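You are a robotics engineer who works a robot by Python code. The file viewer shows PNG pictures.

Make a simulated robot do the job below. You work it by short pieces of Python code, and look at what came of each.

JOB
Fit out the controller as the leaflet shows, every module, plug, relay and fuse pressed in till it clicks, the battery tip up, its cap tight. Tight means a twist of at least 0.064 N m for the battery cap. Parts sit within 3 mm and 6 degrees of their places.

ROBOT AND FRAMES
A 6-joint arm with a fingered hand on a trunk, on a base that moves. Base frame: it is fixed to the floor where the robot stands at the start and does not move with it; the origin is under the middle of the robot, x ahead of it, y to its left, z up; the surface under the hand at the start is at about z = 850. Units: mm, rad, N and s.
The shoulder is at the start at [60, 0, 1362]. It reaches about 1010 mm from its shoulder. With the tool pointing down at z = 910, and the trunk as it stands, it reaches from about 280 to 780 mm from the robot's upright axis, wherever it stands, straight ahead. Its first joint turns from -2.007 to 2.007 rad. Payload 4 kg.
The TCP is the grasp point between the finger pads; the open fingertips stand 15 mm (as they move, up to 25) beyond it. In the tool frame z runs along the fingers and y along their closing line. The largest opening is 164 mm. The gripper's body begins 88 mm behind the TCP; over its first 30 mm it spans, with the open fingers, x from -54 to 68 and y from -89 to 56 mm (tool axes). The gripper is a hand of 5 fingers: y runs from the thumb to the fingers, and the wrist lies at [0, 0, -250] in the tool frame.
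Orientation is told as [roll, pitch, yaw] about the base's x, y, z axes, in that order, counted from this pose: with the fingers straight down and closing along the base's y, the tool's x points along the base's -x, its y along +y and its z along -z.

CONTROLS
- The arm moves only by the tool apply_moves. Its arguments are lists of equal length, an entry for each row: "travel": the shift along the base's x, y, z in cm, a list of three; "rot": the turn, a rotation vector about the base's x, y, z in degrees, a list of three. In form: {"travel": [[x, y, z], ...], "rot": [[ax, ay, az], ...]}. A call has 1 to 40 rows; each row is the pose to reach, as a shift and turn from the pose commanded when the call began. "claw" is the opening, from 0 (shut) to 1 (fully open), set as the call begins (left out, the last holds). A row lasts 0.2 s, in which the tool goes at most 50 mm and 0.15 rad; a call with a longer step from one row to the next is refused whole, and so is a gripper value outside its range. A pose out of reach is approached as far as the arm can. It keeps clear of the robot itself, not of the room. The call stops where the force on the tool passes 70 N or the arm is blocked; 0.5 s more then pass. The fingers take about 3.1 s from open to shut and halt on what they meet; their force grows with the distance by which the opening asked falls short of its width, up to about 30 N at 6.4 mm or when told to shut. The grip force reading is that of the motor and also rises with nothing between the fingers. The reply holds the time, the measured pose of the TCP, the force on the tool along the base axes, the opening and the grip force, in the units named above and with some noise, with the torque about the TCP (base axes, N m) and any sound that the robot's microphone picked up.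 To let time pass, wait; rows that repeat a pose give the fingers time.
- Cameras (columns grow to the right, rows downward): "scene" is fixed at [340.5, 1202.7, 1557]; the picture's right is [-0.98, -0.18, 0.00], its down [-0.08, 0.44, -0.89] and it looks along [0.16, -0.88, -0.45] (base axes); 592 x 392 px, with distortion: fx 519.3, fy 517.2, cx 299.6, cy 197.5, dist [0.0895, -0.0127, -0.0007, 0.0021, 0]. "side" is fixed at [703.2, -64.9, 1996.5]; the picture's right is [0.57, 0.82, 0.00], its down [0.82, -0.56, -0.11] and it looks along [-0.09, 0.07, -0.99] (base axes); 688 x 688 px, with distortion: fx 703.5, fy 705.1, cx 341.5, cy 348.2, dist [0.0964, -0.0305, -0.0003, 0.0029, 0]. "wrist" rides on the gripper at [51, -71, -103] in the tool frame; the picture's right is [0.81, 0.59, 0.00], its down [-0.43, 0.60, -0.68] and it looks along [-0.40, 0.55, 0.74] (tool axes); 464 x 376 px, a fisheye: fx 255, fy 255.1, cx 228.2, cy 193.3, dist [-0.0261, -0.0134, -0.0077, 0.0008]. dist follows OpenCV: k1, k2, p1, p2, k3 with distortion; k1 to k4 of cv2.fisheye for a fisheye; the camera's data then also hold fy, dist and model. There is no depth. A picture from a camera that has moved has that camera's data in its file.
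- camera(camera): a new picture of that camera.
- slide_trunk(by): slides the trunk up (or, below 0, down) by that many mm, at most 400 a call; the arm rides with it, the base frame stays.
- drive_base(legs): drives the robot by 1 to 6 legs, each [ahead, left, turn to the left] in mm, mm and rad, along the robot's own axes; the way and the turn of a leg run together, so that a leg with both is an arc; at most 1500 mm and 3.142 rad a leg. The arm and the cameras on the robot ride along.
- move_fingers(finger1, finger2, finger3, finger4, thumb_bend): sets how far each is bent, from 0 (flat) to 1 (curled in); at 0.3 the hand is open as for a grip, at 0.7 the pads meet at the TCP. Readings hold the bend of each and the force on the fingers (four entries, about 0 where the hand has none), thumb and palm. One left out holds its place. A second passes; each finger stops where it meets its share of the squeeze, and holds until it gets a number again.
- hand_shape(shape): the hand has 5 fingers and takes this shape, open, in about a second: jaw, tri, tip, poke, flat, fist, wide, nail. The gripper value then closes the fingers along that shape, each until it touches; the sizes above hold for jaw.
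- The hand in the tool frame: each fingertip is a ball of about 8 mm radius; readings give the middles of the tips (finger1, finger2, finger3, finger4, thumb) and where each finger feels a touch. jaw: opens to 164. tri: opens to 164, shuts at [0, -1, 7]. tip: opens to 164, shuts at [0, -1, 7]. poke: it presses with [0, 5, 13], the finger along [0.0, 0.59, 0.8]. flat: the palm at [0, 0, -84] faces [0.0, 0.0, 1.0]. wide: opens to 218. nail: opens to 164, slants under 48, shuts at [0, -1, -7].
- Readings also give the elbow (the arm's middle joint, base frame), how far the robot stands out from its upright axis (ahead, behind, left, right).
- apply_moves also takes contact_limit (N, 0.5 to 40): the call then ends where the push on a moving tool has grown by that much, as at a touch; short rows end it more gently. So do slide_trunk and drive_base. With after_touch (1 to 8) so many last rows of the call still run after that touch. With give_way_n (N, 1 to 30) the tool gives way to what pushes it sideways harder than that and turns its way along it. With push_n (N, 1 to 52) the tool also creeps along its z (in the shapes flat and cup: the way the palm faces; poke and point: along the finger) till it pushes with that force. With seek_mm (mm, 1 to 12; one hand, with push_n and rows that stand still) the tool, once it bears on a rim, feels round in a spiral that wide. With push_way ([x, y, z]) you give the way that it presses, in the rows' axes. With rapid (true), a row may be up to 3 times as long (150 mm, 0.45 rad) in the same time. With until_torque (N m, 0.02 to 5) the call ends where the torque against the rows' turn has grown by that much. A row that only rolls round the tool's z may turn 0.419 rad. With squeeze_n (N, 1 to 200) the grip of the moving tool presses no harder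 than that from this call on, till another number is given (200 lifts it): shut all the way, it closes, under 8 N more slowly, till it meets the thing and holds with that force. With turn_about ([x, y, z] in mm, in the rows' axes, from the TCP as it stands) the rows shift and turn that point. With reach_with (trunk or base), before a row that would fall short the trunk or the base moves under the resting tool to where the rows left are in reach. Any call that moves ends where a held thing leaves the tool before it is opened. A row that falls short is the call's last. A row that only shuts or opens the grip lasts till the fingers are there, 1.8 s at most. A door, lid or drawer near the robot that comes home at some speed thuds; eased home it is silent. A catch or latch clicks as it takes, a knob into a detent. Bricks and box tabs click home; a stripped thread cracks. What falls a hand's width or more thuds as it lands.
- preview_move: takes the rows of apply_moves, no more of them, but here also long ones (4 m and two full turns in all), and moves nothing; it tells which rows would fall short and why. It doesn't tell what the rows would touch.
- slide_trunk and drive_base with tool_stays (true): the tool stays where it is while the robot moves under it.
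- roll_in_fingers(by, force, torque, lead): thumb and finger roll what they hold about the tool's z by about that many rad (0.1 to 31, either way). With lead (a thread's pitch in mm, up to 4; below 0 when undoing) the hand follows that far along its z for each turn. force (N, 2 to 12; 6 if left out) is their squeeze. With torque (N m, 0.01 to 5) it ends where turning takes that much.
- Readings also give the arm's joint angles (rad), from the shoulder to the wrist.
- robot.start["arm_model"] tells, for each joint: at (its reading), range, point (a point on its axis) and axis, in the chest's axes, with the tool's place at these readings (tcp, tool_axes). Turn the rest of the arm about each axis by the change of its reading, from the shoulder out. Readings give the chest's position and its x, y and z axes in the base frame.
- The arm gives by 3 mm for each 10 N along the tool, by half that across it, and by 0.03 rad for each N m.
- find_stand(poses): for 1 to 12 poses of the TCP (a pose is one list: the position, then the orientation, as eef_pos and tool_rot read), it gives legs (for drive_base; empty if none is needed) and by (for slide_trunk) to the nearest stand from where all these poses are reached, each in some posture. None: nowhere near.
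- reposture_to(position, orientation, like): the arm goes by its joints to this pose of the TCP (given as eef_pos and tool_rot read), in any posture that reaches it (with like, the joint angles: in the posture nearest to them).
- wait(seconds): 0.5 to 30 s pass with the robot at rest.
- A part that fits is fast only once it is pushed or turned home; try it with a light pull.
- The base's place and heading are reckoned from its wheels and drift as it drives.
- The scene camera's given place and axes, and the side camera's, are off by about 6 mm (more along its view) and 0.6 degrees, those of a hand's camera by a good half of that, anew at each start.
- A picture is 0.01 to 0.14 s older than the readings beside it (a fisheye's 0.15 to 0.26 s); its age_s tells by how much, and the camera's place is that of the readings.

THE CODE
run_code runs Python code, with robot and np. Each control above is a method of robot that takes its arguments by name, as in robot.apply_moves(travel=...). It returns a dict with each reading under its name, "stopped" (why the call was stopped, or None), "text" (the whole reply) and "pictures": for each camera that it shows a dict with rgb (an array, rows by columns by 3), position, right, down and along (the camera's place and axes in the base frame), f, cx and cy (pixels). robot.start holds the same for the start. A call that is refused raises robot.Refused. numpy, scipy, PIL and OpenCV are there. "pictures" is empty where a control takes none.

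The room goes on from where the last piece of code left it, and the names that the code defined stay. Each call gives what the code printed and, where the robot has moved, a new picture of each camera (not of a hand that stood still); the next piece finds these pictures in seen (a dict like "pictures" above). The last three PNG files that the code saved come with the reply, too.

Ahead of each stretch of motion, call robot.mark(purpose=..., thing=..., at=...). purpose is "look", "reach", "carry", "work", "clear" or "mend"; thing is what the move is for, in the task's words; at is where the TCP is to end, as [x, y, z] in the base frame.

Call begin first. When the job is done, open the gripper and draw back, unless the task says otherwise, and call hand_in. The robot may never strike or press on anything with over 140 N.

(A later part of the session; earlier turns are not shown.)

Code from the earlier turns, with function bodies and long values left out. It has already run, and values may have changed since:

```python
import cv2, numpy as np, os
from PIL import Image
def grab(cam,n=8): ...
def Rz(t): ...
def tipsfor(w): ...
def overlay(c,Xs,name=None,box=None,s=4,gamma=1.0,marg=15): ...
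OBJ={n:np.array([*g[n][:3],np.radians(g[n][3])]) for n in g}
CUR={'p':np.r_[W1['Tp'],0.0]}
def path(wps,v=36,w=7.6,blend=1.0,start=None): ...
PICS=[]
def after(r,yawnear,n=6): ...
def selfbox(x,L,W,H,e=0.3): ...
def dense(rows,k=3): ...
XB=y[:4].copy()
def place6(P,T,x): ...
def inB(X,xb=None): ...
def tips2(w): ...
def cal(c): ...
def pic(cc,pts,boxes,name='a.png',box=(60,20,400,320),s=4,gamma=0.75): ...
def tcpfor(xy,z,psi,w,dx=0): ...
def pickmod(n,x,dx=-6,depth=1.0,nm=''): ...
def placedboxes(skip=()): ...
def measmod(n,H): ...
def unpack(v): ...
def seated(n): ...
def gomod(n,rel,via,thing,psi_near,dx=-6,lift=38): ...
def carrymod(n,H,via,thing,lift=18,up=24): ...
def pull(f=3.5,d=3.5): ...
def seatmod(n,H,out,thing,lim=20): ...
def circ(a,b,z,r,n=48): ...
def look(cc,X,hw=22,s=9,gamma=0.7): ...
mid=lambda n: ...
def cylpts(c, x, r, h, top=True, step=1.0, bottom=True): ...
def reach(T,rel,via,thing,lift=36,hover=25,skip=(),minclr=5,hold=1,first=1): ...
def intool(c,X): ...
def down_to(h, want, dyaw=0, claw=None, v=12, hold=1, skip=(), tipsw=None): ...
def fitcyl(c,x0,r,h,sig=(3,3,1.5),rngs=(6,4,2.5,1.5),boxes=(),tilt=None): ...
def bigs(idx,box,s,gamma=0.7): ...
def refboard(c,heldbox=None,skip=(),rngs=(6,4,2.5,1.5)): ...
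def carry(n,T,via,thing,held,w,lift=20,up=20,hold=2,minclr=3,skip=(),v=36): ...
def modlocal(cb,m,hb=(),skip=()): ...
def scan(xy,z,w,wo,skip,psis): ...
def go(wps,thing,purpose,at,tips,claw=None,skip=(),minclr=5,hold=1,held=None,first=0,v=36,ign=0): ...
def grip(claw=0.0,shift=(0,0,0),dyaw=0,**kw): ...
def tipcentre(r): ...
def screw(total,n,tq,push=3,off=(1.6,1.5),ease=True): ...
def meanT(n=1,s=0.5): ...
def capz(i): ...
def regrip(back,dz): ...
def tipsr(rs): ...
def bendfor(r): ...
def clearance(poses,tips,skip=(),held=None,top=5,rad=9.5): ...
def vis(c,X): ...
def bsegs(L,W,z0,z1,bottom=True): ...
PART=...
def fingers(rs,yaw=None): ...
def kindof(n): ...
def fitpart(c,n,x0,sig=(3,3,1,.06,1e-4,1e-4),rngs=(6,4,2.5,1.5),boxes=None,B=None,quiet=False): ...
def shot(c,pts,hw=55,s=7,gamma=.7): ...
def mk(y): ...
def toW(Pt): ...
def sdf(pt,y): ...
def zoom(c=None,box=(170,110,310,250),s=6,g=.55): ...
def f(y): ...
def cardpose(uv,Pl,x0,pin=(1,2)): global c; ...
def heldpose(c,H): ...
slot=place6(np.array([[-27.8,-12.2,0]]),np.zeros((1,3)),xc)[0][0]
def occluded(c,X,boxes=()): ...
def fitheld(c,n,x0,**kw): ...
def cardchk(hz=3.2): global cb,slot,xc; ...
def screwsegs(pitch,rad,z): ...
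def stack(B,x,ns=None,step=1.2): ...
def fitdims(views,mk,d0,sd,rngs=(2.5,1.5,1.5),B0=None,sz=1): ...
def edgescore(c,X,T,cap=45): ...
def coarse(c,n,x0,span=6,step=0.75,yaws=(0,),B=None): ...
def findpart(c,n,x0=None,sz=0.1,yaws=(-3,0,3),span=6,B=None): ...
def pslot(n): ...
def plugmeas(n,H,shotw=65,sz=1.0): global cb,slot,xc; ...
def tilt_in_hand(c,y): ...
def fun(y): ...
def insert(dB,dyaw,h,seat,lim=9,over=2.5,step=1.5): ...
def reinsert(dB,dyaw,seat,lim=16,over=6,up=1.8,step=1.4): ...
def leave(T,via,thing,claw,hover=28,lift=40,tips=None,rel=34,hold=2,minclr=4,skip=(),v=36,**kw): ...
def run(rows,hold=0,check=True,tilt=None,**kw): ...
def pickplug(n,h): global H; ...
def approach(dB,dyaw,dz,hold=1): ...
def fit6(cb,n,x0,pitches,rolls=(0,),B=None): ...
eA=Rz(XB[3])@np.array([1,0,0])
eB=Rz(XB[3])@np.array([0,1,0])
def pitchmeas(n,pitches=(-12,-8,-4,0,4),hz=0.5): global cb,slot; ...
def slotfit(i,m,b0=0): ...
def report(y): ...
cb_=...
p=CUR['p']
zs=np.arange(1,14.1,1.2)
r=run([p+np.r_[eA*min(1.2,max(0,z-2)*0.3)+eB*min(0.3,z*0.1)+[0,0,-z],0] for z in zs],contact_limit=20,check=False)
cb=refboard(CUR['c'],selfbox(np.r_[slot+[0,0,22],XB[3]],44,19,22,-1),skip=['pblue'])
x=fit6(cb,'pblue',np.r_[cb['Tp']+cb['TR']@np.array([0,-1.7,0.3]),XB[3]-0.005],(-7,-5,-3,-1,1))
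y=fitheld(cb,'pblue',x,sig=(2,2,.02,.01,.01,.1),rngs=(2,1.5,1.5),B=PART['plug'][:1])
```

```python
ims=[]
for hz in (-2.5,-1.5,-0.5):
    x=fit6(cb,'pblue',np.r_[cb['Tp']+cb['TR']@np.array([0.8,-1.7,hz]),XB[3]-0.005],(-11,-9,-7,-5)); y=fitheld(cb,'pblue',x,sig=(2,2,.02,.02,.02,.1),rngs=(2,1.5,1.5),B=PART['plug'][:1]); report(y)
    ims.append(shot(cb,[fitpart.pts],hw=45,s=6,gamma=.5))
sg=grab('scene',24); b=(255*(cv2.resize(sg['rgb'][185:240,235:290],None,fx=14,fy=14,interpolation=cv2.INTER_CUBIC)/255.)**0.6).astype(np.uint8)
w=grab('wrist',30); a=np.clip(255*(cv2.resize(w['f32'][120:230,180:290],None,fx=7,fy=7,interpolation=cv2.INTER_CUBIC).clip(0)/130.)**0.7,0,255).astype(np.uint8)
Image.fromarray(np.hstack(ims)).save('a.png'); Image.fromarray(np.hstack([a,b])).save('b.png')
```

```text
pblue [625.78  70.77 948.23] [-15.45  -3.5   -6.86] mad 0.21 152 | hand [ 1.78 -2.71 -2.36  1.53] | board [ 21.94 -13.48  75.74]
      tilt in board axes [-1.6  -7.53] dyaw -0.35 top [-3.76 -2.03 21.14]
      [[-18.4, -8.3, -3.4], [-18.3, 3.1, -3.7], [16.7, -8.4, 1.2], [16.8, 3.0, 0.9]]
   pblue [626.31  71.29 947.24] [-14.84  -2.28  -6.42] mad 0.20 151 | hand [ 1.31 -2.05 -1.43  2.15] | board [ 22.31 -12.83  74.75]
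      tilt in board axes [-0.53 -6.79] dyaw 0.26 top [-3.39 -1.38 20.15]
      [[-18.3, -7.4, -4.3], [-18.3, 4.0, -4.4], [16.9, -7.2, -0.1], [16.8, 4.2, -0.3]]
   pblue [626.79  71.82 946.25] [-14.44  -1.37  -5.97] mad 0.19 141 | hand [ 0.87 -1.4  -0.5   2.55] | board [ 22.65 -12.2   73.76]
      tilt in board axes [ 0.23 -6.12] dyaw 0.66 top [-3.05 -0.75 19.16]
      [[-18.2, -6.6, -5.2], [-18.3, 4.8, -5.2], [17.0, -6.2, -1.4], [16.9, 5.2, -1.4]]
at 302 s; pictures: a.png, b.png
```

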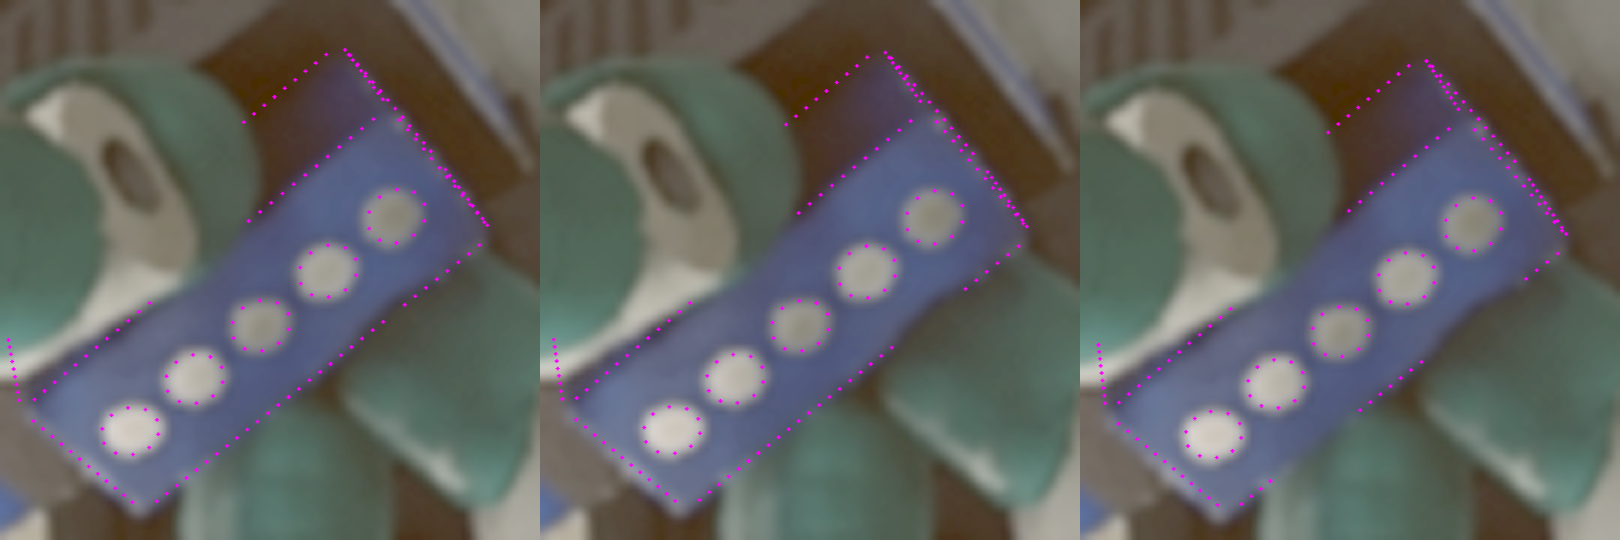

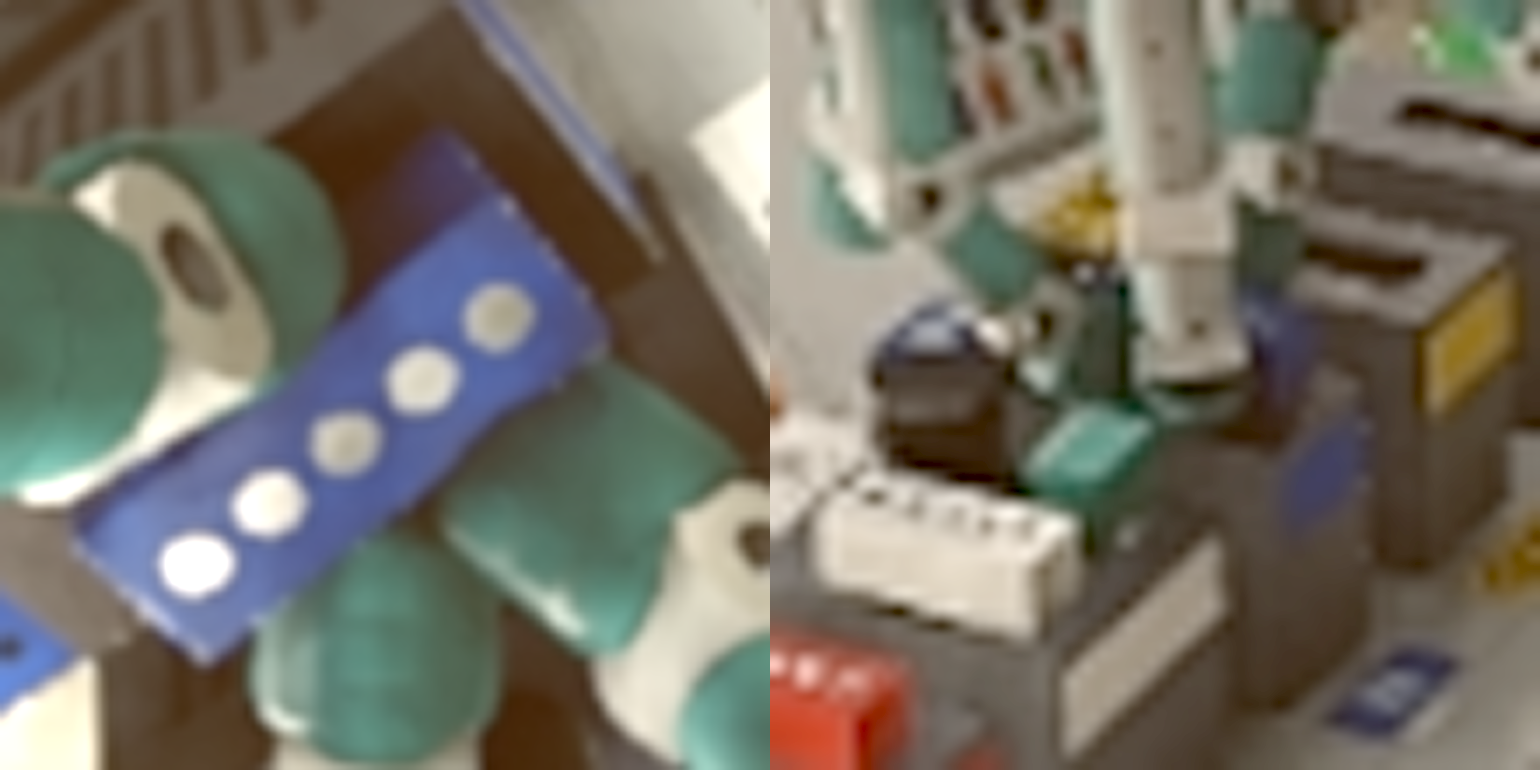

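```python
tl=np.array([1.85,7.48]); p=CUR['p']
zs=[0.3,0.6,1.5,3.5,7,11,15,19,22,24]; ks=[0,0,0,0,0.1,0.3,0.55,0.8,0.95,1]
r=robot.apply_moves(travel=[((eA*3.0*k+eB*-0.5*k+[0,0,z])/10).tolist() for z,k in zip(zs,ks)]+[((eA*3.0+eB*-0.5+[0,0,24])/10).tolist()],rot=[[-tl[0]*k,-tl[1]*k,1.4*k] for k in ks+[1]],claw=34/164)
after(r,-16); CUR['p']=p+np.r_[eA*3.0+eB*-0.5+[0,0,24],1.4]; print(r['fingertips'])
cb=refboard(CUR['c'],selfbox(np.r_[slot+[0,0,22],XB[3]],44,19,22,-1),skip=['pblue']); print('tcp',inB(cb['Tp'])-inB(slot))
x=fit6(cb,'pblue',np.r_[slot+eA*-2+[0,0,19.5],XB[3]-0.005],(-10,-8,-6,-4,-2,0)); y=fitheld(cb,'pblue',x,sig=(2,2,1,.02,.03,.1),rngs=(2,1.5,1.5),B=PART['plug'][:1]); report(y)
Image.fromarray(shot(cb,[fitpart.pts],hw=55,s=8,gamma=.5)).save('a.png')
```

```text
t 306.6 pos [633.8, 71.1, 966.5] rot [  0.06  -0.11 -15.64] F [0.2, -0.1, 0.0] T [0.02, -0.01, -0.01] w 33.9 gf 0.1 ff [0.1, 0.0, 0.1, 0.0, 0.0, 0.0] stopped None
   > joints allow a turn about the tool's z of: [4.363, -1.571]
   cam-derived [633.51  70.69 967.55 -15.64] tilt [-0.07 -0.1 ] pic 120
[[107.2, -35.1, -6.2], [13.9, 20.3, 5.9], [-15.3, 20.0, 6.4], [-112.9, -35.3, -10.7], [-0.3, -25.4, 7.7]]
   board fit: cam shift [-1.9   0.31 -1.75] [ 0.18 -0.01 -0.1 ] n 828 mad 0.16
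tcp [ 1.81 -0.28 38.71]
   pblue [626.11  71.08 947.66] [-15.32   0.41  -7.53] mad 0.13 178 | hand [ 5.34 -1.46 18.12  0.42] | board [ 22.18 -13.09  75.18]
      tilt in board axes [ 2.35 -7.16] dyaw -0.22 top [-3.52 -1.64 20.58]
      [[-18.3, -6.3, -4.3], [-18.3, 5.1, -3.8], [16.9, -6.5, 0.1], [16.9, 4.9, 0.6]]
at 307 s; pictures: scene, wrist, side, a.png
```

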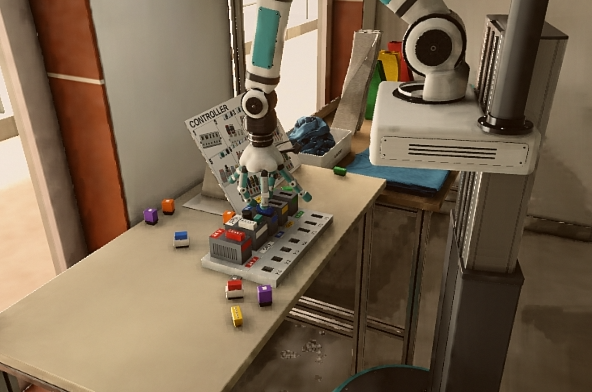

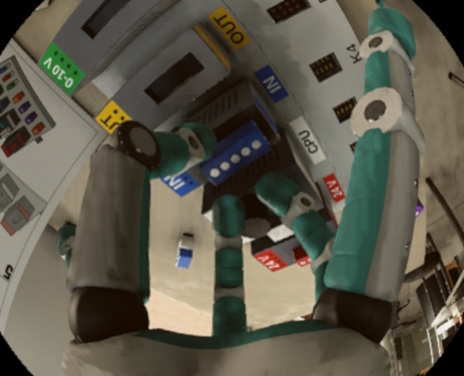

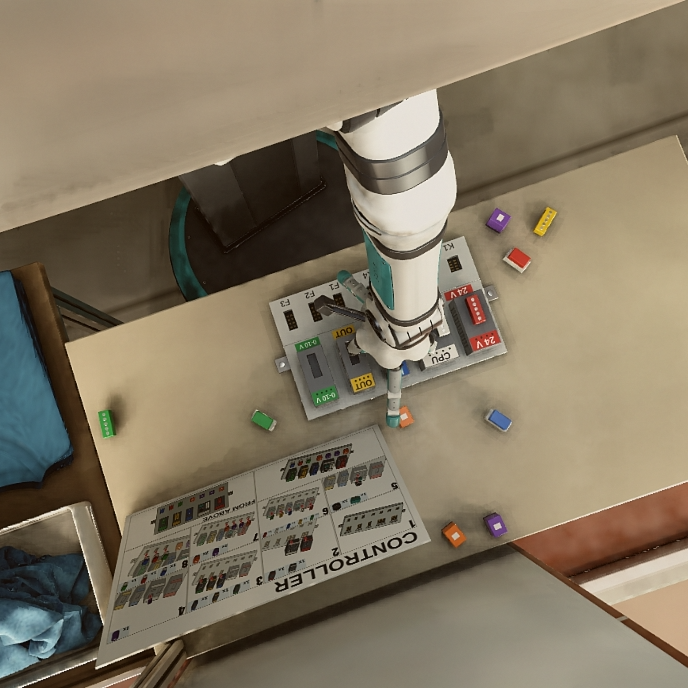

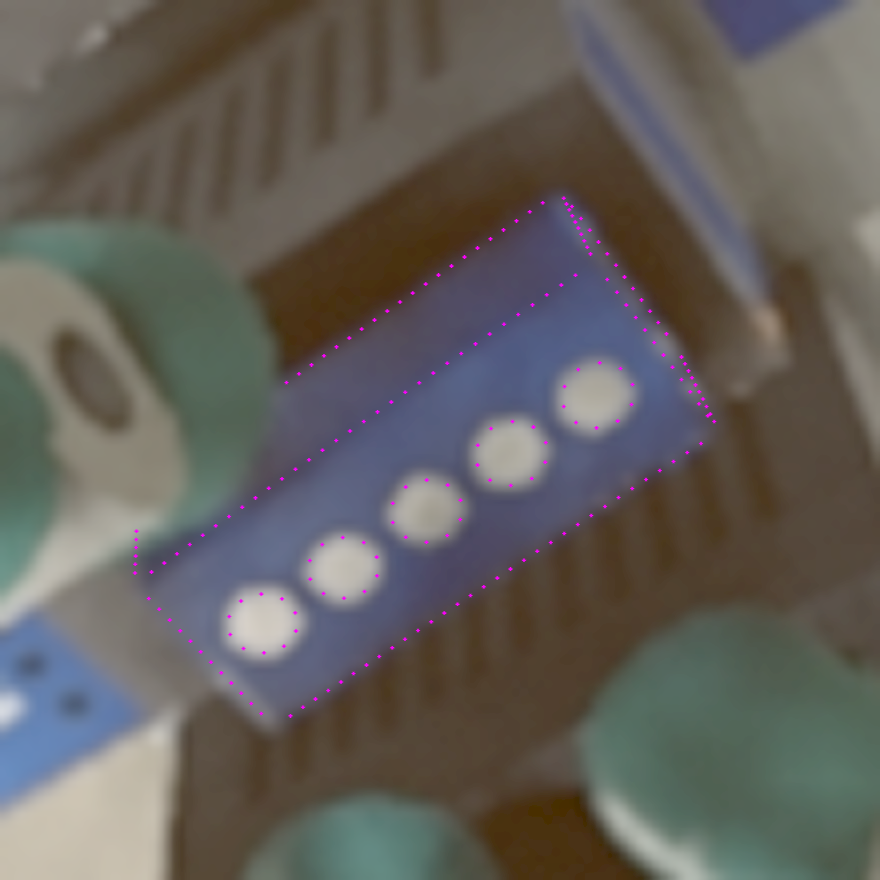

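```python
p=CUR['p']; t=eA*(10.5-1.8)+eB*(-0.3+0.28)
rows=[p+np.r_[t*k+[0,0,z],0] for k,z in ((0.1,3),(0.35,6),(0.65,7),(0.9,6.5),(1,5),(1,3.5))]
r=run(rows,claw=0.0,squeeze_n=15,check=False); print(r['fingertips'])
p=CUR['p']; zs=np.arange(1.3,21,1.3)
r=run([p+np.r_[[0,0,-z],0] for z in zs],contact_limit=20,check=False); print(r['fingertips'])
cb=refboard(CUR['c'],selfbox(np.r_[slot+[0,0,22],XB[3]],44,19,22,-1),skip=['pblue']); print('tcp',inB(cb['Tp'])-inB(slot))
Image.fromarray(zoom(box=(160,90,310,240),s=6)).save('a.png')
```

```text
t 308.3 pos [642.7, 68.6, 970.3] rot [  0.06   0.   -15.64] F [0.4, 0.8, 0.3] T [0.01, -0.02, -0.02] w 0.0 gf 14.6 ff [0.0, 0.1, 0.0, 0.2, 0.1, 0.0] stopped None
   > joints allow a turn about the tool's z of: [4.363, -1.571]
   cam-derived [641.98  68.99 971.15 -15.71] tilt [ 0.03 -0.1 ] pic 121
[[111.1, -35.6, -9.0], [5.8, 5.1, 9.6], [-6.1, 5.3, 11.3], [-111.5, -35.4, -10.1], [0.4, -6.0, 7.1]]
t 311.6 pos [642.6, 69.3, 962.1] rot [  0.23  -0.46 -15.76] F [-0.1, 0.3, 2.9] T [0.06, -0.05, 0.01] w 0.0 gf 15.0 ff [0.1, 0.0, 0.0, 0.0, 0.0, 0.1] stopped stopped in row 14: the force on the tool changed by as much as was asked; the commanded pose now lies on the row's line, as far along as the tool got
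   > joints allow a turn about the tool's z of: [4.363, -1.571]
   > stopped in row 14: the force on the tool changed by as much as was asked; the commanded pose now lies on the row's line, as far along as the tool got
   cam-derived [641.79  68.73 962.12 -15.64] tilt [ 0.12 -0.42] pic 122
[[88.4, -29.2, 5.1], [6.5, 4.8, 7.6], [-6.0, 3.3, 9.8], [-89.2, -29.4, 5.4], [-0.1, -4.8, 5.8]]
   board fit: cam shift [ 0.11 -0.47 -0.4 ] [ 0.1  -0.03 -0.16] n 695 mad 0.19
tcp [12.46 -0.24 34.63]
at 312 s; pictures: scene, wrist, side, a.png
```

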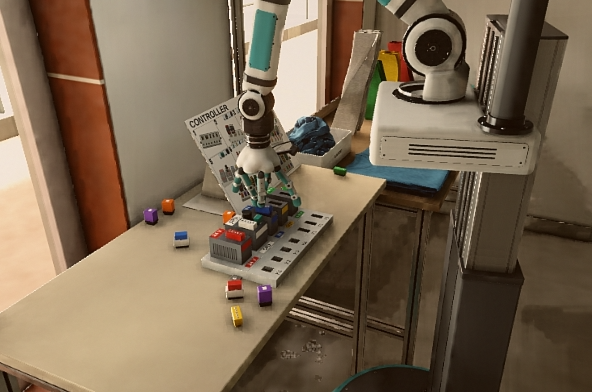

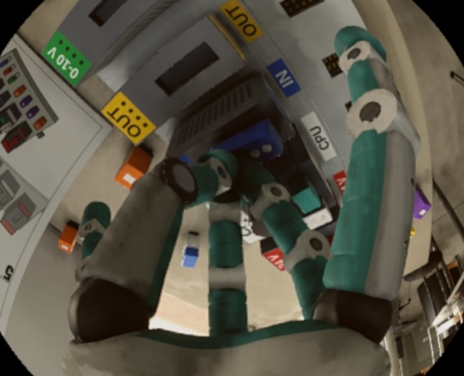

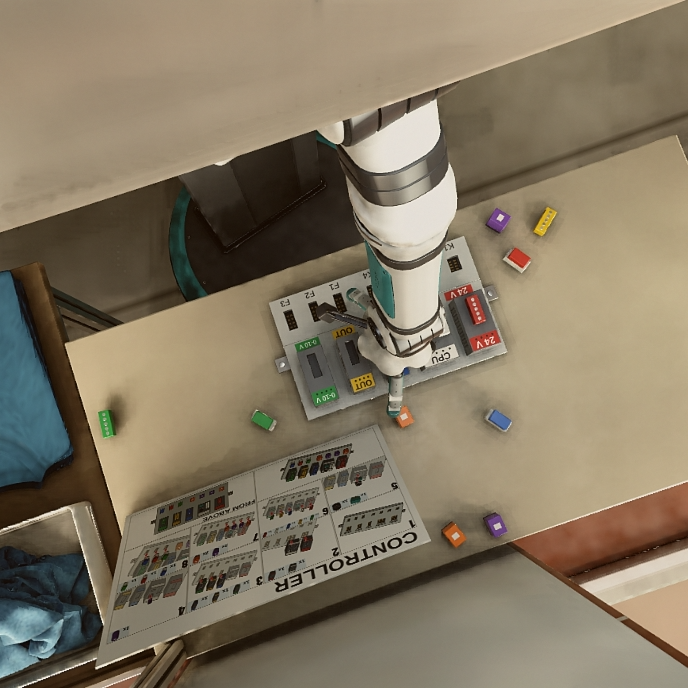

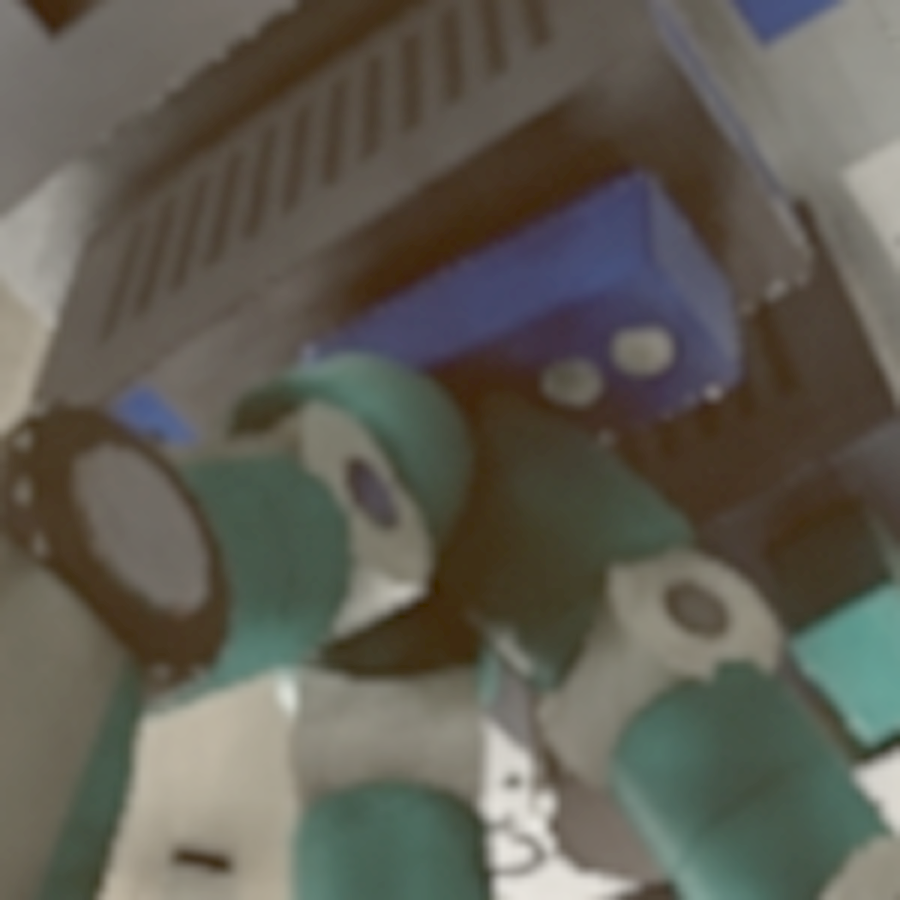

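```python
best=[]
for z in (17,18.5,20):
    x=fit6(cb,'pblue',np.r_[slot+[0,0,z],XB[3]-0.005],(-2,0,2,4,6,8),(0,)); y=fitheld(cb,'pblue',x,sig=(2,2,.02,.01,.03,.1),rngs=(2,1.5,1.5),B=PART['plug'][:1]); report(y); best.append(shot(cb,[fitpart.pts],hw=45,s=6,gamma=.5))
Image.fromarray(np.hstack(best)).save('a.png')
```

```text
pblue [632.44  72.39 944.09] [-15.32   0.68   9.61] mad 0.11 108 | hand [10.34  1.29 17.57  0.48] | board [ 27.95 -10.17  71.6 ]
      tilt in board axes [-1.84  9.46] dyaw -0.22 top [ 2.25  1.28 17.  ]
      [[-18.9, -5.0, -2.2], [-18.9, 6.4, -2.6], [16.0, -5.3, -8.0], [16.0, 6.1, -8.4]]
   pblue [631.95  71.66 945.59] [-15.43   0.87   8.93] mad 0.12 106 | hand [10.61  0.46 16.06  0.37] | board [ 27.66 -11.01  73.1 ]
      tilt in board axes [-1.49  8.85] dyaw -0.34 top [ 1.96  0.44 18.5 ]
      [[-19.0, -5.7, -1.0], [-19.0, 5.7, -1.3], [16.0, -6.0, -6.4], [16.0, 5.4, -6.7]]
   pblue [631.45  70.93 947.09] [-15.46   1.17   8.29] mad 0.12 103 | hand [10.88 -0.37 14.56  0.34] | board [ 27.37 -11.85  74.6 ]
      tilt in board axes [-1.03  8.31] dyaw -0.36 top [ 1.67 -0.4  20.  ]
      [[-19.1, -6.4, 0.3], [-19.1, 5.0, 0.1], [15.9, -6.6, -4.8], [15.9, 4.8, -5.0]]
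at 312 s; pictures: a.png
```

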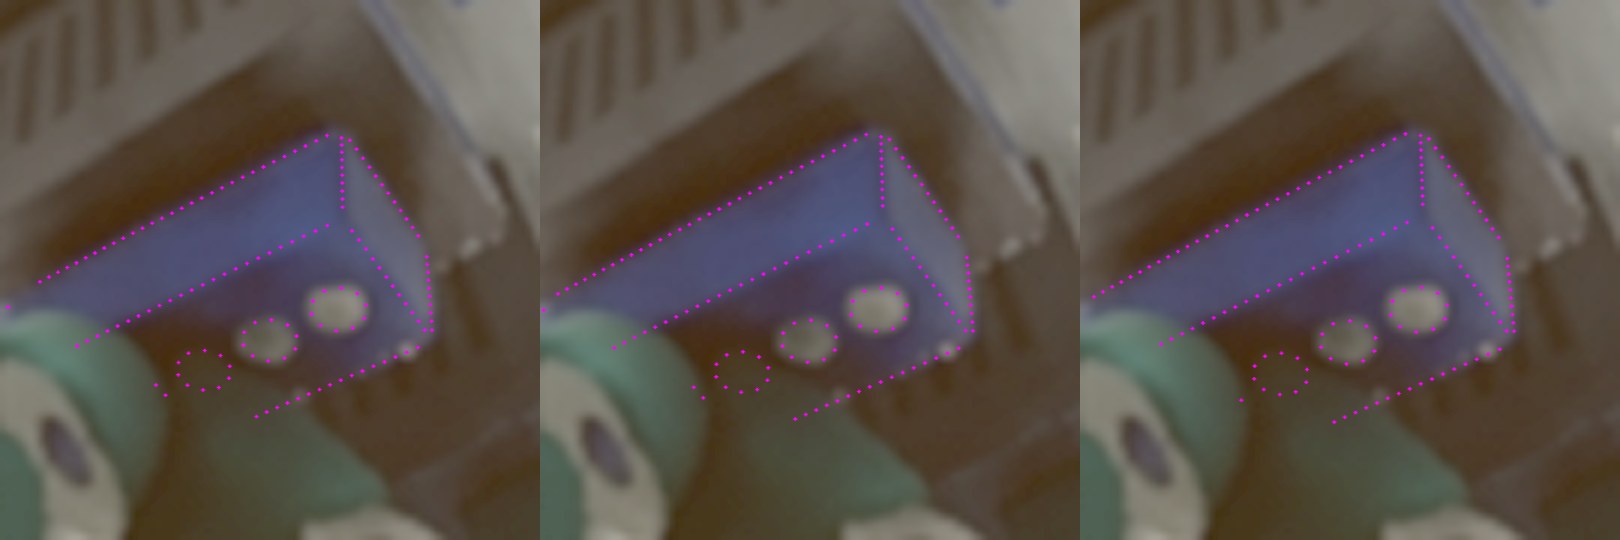

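```python
p=CUR['p']; t=eA*(0.8-12.46)+eB*0.24; E=p+np.r_[t+[0,0,8.5],-89.9]
rows=path([p+[0,0,12,-6],E+[0,0,6,10],E]); print(len(rows),clearance(dense(rows)[6:],tips2(9),skip=['bat','neck','pblue']))
r=run(rows,hold=1,claw=9/164,tilt=(0,0.2)); print(r['fingertips'])
OBJ['pblue']=np.r_[slot+[0,0,19],XB[3]]
cb=refboard(CUR['c'],selfbox(np.r_[slot+[0,0,22],XB[3]],44,19,22,-1),skip=['pblue']); print('tcp',inB(cb['Tp'])-inB(slot))
x=fit6(cb,'pblue',np.r_[slot+eA*1.5+[0,0,19.2],XB[3]-0.005],(2,4,6,8,10),(0,)); y=fitheld(cb,'pblue',x,sig=(2,2,.5,.01,.03,.1),rngs=(2,1.5,1.5),B=PART['plug'][:1]); report(y)
Image.fromarray(shot(cb,[fitpart.pts],hw=55,s=8,gamma=.5)).save('a.png')
```

```text
14 [('pwhite', (13.7, 'f1', 35)), ('card', (22.9, 'f1', 35)), ('cap', (25.1, 'f2', 12)), ('mIN', (27.0, 'f2', 35)), ('cpu', (28.5, 'f1', 35))]
t 314.7 pos [630.5, 71.4, 970.9] rot [  -0.4    -0.17 -105.42] F [-0.6, 0.2, 0.1] T [-0.01, -0.02, -0.01] w 9.0 gf 0.1 ff [0.0, 0.0, 0.0, 0.1, 0.0, 0.0] stopped None
   > joints allow a turn about the tool's z of: [2.793, -3.142]
   cam-derived [ 630.4    70.97  970.43 -105.5 ] tilt [-0.07  0.37] pic 123
[[112.8, -36.8, -10.7], [8.4, 10.4, 6.2], [-7.1, 9.8, 7.4], [-112.4, -36.5, -11.0], [-0.3, -12.6, 7.2]]
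   board fit: cam shift [ 0.39  0.96 -0.04] [0.12 0.01 1.14] n 669 mad 0.12
tcp [ 0.77  0.4  43.3 ]
   pblue [631.95  72.45 946.33] [-15.05  -0.03   6.54] mad 0.10 111 | hand [ 0.81  1.16 24.05 89.32] | board [ 27.46 -10.25  73.84]
      tilt in board axes [-1.74  6.31] dyaw 0.05 top [ 1.76  1.2  19.24]
      [[-18.3, -5.2, -1.1], [-18.3, 6.2, -1.4], [16.9, -5.2, -5.0], [16.9, 6.2, -5.3]]
at 315 s; pictures: scene, wrist, side, a.png
```

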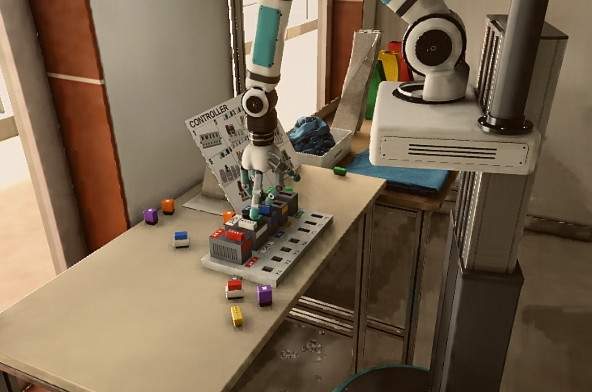

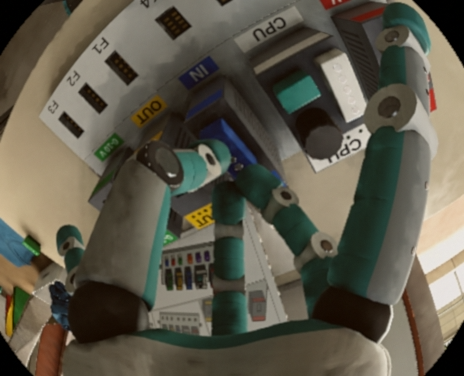

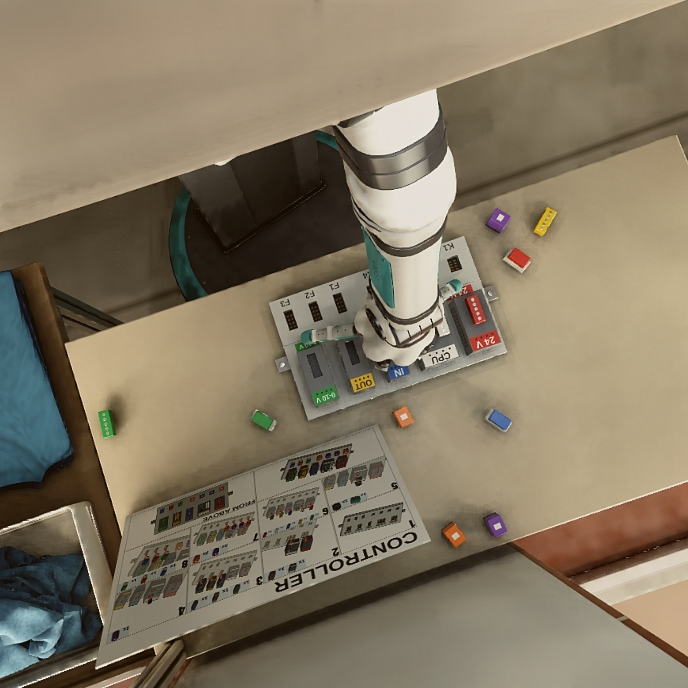

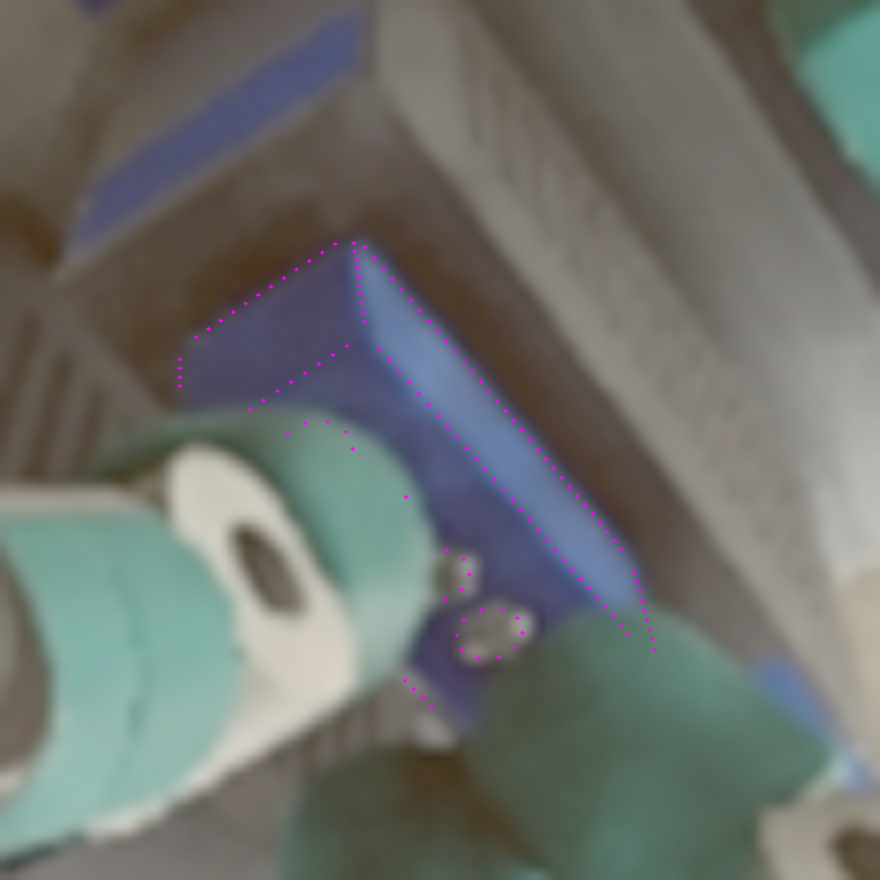

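```python
p=CUR['p']; zs=np.r_[2,4,np.arange(5.3,22,1.3)]
r=run([p+np.r_[eA*-0.8*min(1,z/4)+[0,0,-z],0] for z in zs],contact_limit=24,check=False); print(r['fingertips'])
cb=refboard(CUR['c'],selfbox(np.r_[slot+[0,0,22],XB[3]],44,19,22,-1),skip=['pblue']); print('tcp',inB(cb['Tp'])-inB(slot))
x=fit6(cb,'pblue',np.r_[slot+[0,0,16.5],XB[3]-0.005],(-4,-2,0,2,4,6),(0,)); y=fitheld(cb,'pblue',x,sig=(1,1,1,.01,.03,.1),rngs=(2,1.5,1.5),B=PART['plug'][:1]); report(y)
Image.fromarray(shot(cb,[fitpart.pts],hw=55,s=8,gamma=.5)).save('a.png')
```

```text
t 318.0 pos [630.4, 72.4, 957.5] rot [  -0.34   -0.17 -105.25] F [-2.4, 0.5, 21.2] T [0.02, 0.07, -0.02] w 10.2 gf 0.1 ff [0.0, 3.7, 8.5, 0.0, 10.7, 0.0] stopped None
   > touch: [-, [5.1, 9.2, 14.0], [-3.6, 10.6, 14.0], -, [0.6, -13.1, 15.0]]
   > joints allow a turn about the tool's z of: [2.793, -3.142]
   > heard: snap
   cam-derived [ 627.35   71.54  956.45 -105.21] tilt [-0.12  0.31] pic 124
[[112.8, -36.8, -10.7], [8.0, 9.8, 5.9], [-8.2, 10.0, 5.8], [-112.4, -36.5, -11.0], [0.1, -12.4, 5.9]]
   board fit: cam shift [2.02 0.   0.97] [0.16 0.09 0.02] n 599 mad 0.13
tcp [-0.49 -0.34 30.33]
   pblue [630.18  72.28 943.63] [-15.47   0.21  -0.96] mad 0.05 60 | hand [ 0.94  0.69 13.78 89.72] | board [ 25.8  -10.87  71.14]
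      tilt in board axes [ 0.46 -0.87] dyaw -0.37 top [ 0.1   0.58 16.54]
      [[-17.3, -4.8, -6.4], [-17.2, 6.6, -6.3], [18.1, -5.1, -5.8], [18.2, 6.3, -5.7]]
at 318 s; pictures: scene, wrist, side, a.png
```

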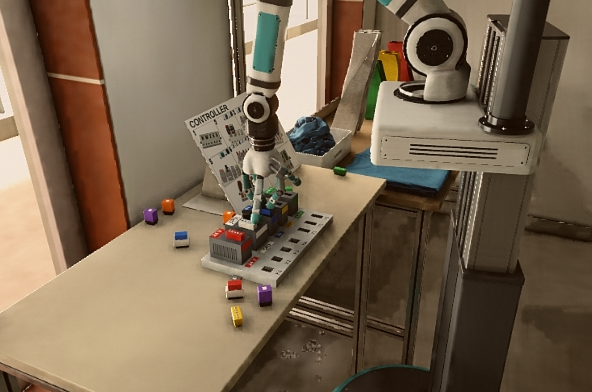

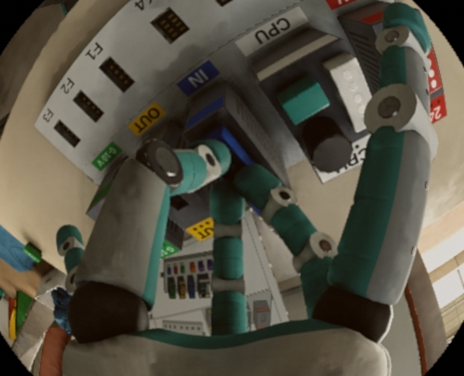

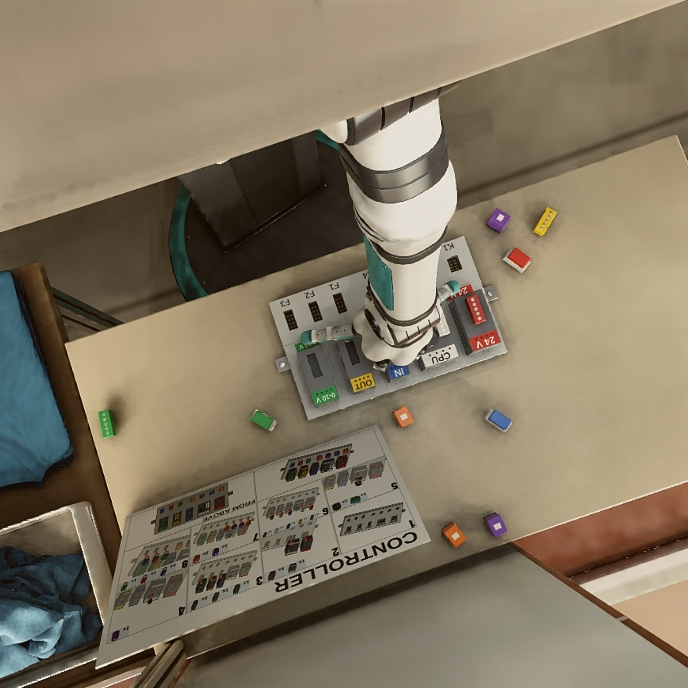

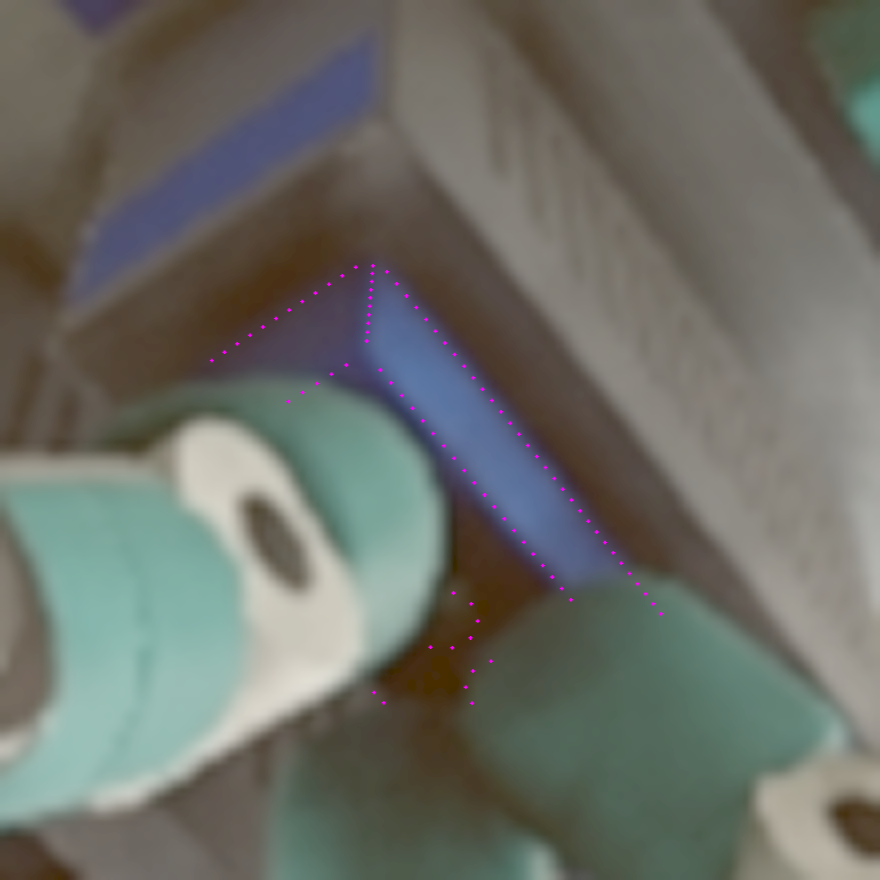

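```python
OBJ['pblue']=np.r_[slot+[0,0,16],XB[3]]
OBJ['fred']=np.r_[636,324,892,np.radians(18.5)]
for psi in (-64.4,-244.4):
    for dx in (-6,0,6):
        T=tcpfor(OBJ['pyel'][:2],876,psi,16.2,dx); t2=tips2(9)
        print(psi,dx,clearance([T,T+[0,0,10,0],T+[0,0,20,0]],t2,skip=['pyel','table'],top=2),clearance([T,T+[0,0,15,0]],tipsfor(36),skip=['pyel','table'],top=2))
print([(i,c_['rd']['t'],c_['rd']['bend'][0],c_['rd']['bend'][3]) for i,c_ in enumerate(PICS) if i in(89,90,91,92,110,111,112,113,114)])
```

```text
-64.4 -6 [('fred', (-10.1, 'f4', 0)), ('pur1', (27.4, 'f5', 0))] [('fred', (4.3, 'f4', 0)), ('board', (21.3, 'f4', 0))]
-64.4 0 [('fred', (-10.9, 'f4', 0)), ('pur1', (22.1, 'f5', 0))] [('fred', (8.6, 'f4', 0)), ('board', (17.3, 'f4', 0))]
-64.4 6 [('fred', (-7.0, 'f4', 0)), ('pur1', (17.0, 'f5', 0))] [('pur1', (13.1, 'f5', 0)), ('fred', (13.1, 'f4', 0))]
-244.4 -6 [('fred', (6.4, 'f1', 0)), ('pur1', (9.5, 'f2', 0))] [('pur1', (2.5, 'f2', 0)), ('fred', (18.9, 'f1', 0))]
-244.4 0 [('fred', (5.7, 'f1', 0)), ('pur1', (9.6, 'f2', 0))] [('pur1', (2.2, 'f2', 0)), ('fred', (16.7, 'f1', 0))]
-244.4 6 [('fred', (5.0, 'f1', 0)), ('pur1', (11.5, 'f2', 0))] [('pur1', (3.0, 'f2', 0)), ('fred', (15.2, 'f1', 0))]
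[(89, 234.8, 0.0, 0.08), (90, 236.1, 0.12, 0.13), (91, 237.8, 0.27, 0.21), (92, 241.1, 0.27, 0.27), (110, 285.2, 0.0, 0.0), (111, 286.8, 0.16, 0.16), (112, 289.7, 0.16, 0.27), (113, 290.5, 0.16, 0.27), (114, 293.7, 0.16, 0.27)]
at 318 s; pictures: none, as the robot has not moved
```

```python
for psi in (-64.4,-68,-71,-74,-77):
    T=tcpfor(OBJ['pyel'][:2],876,psi,16.2); out=[]
    for r4 in (119,112,105,93):
        out.append(clearance([T,T+[0,0,10,0],T+[0,0,20,0]],tipsr([r4,14,14,r4,14]),skip=['pyel','table'],top=1)[0])
    print(psi,out)
```

```text
-64.4 [('fred', (9.1, 'f4', 0)), ('fred', (3.1, 'f4', 0)), ('fred', (-4.8, 'f4', 0)), ('fred', (-10.9, 'f4', 0))]
-68 [('fred', (9.8, 'f4', 0)), ('fred', (4.1, 'f4', 0)), ('fred', (-2.7, 'f4', 0)), ('fred', (-5.6, 'f4', 0))]
-71 [('fred', (11.8, 'f4', 0)), ('fred', (6.7, 'f4', 0)), ('fred', (1.3, 'f4', 0)), ('fred', (-1.3, 'f4', 0))]
-74 [('board', (12.3, 'f4', 0)), ('fred', (10.2, 'f4', 0)), ('fred', (5.6, 'f4', 0)), ('fred', (2.9, 'f4', 0))]
-77 [('board', (11.3, 'f4', 0)), ('board', (13.8, 'f4', 0)), ('fred', (10.0, 'f4', 0)), ('fred', (7.1, 'f4', 0))]
at 318 s; pictures: none, as the robot has not moved
```

```python
T=tcpfor(OBJ['pyel'][:2],876,-73,16.2); p=CUR['p']; CUR['p']=p
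rows=path([p+[0,0,38,0],[622,230,1000,-90],T+[0,0,70,0],T+[0,0,42,0]])
cl=clearance(dense(rows)[6:],tipsfor(38),skip=['bat','neck']); print(len(rows),cl)
if cl[0][1][0]>4:
    robot.mark(purpose='reach',thing='yellow plug',at=[float(v) for v in T[:3]])
    r=run(rows,hold=2,claw=38/164,squeeze_n=22); print(r['fingertips'])
    c=cal(CUR['c']); y=findpart(c,'pyel',sz=3); y=findpart(c,'pyel',sz=.02); P1=fitpart.pts
    yf=findpart(c,'fred',sz=.02,yaws=(-4,0,4)); P2=fitpart.pts
    Image.fromarray(overlay(c,[P1,P2],None,box=(0,20,330,300),s=4,gamma=.7)).save('a.png')
```

```text
13 [('cap', (18.8, 'f2', 0)), ('pblue', (25.6, 'f3', 0)), ('card', (30.5, 'f2', 1)), ('pyel', (30.7, 'f3', 32)), ('pwhite', (32.8, 'f2', 3))]
t 321.1 pos [609.6, 398.4, 916.2] rot [ -0.17  -0.11 -72.99] F [0.0, 0.4, 0.5] T [-0.01, 0.02, 0.01] w 38.2 gf 0.0 ff [0.0, 0.1, 0.0, 0.1, 0.1, 0.1] stopped None
   > mean force: [-0.17, -0.32, 0.03]
   > joints allow a turn about the tool's z of: [2.618, -3.316]
   cam-derived [608.24 396.53 917.54 -72.98] tilt [-0.2   0.18] pic 125
[[112.8, -36.8, -10.7], [16.0, 22.3, 6.8], [-16.2, 21.6, 7.9], [-112.4, -36.5, -11.0], [-0.3, -26.4, 5.9]]
   pyel [607.15 399.34 876.86] [-64.16   0.    -0.  ] mad 0.14 175 | hand [ 3.1  -0.05 40.67  8.82] | board [-81.63 298.89   4.37]
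   pyel [609.31 398.83 872.8 ] [-63.26   0.    -0.  ] mad 0.20 178 | hand [ 1.99  1.88 44.72  9.72] | board [-79.41 298.97   0.31]
   fred [633.25 324.84 892.  ] [17.88 -0.   -0.  ] mad 0.27 102 | hand [-75.81   3.04  25.72  90.86] | board [-37.03 233.76  19.51]
at 321 s; pictures: scene, wrist, side, a.png
```

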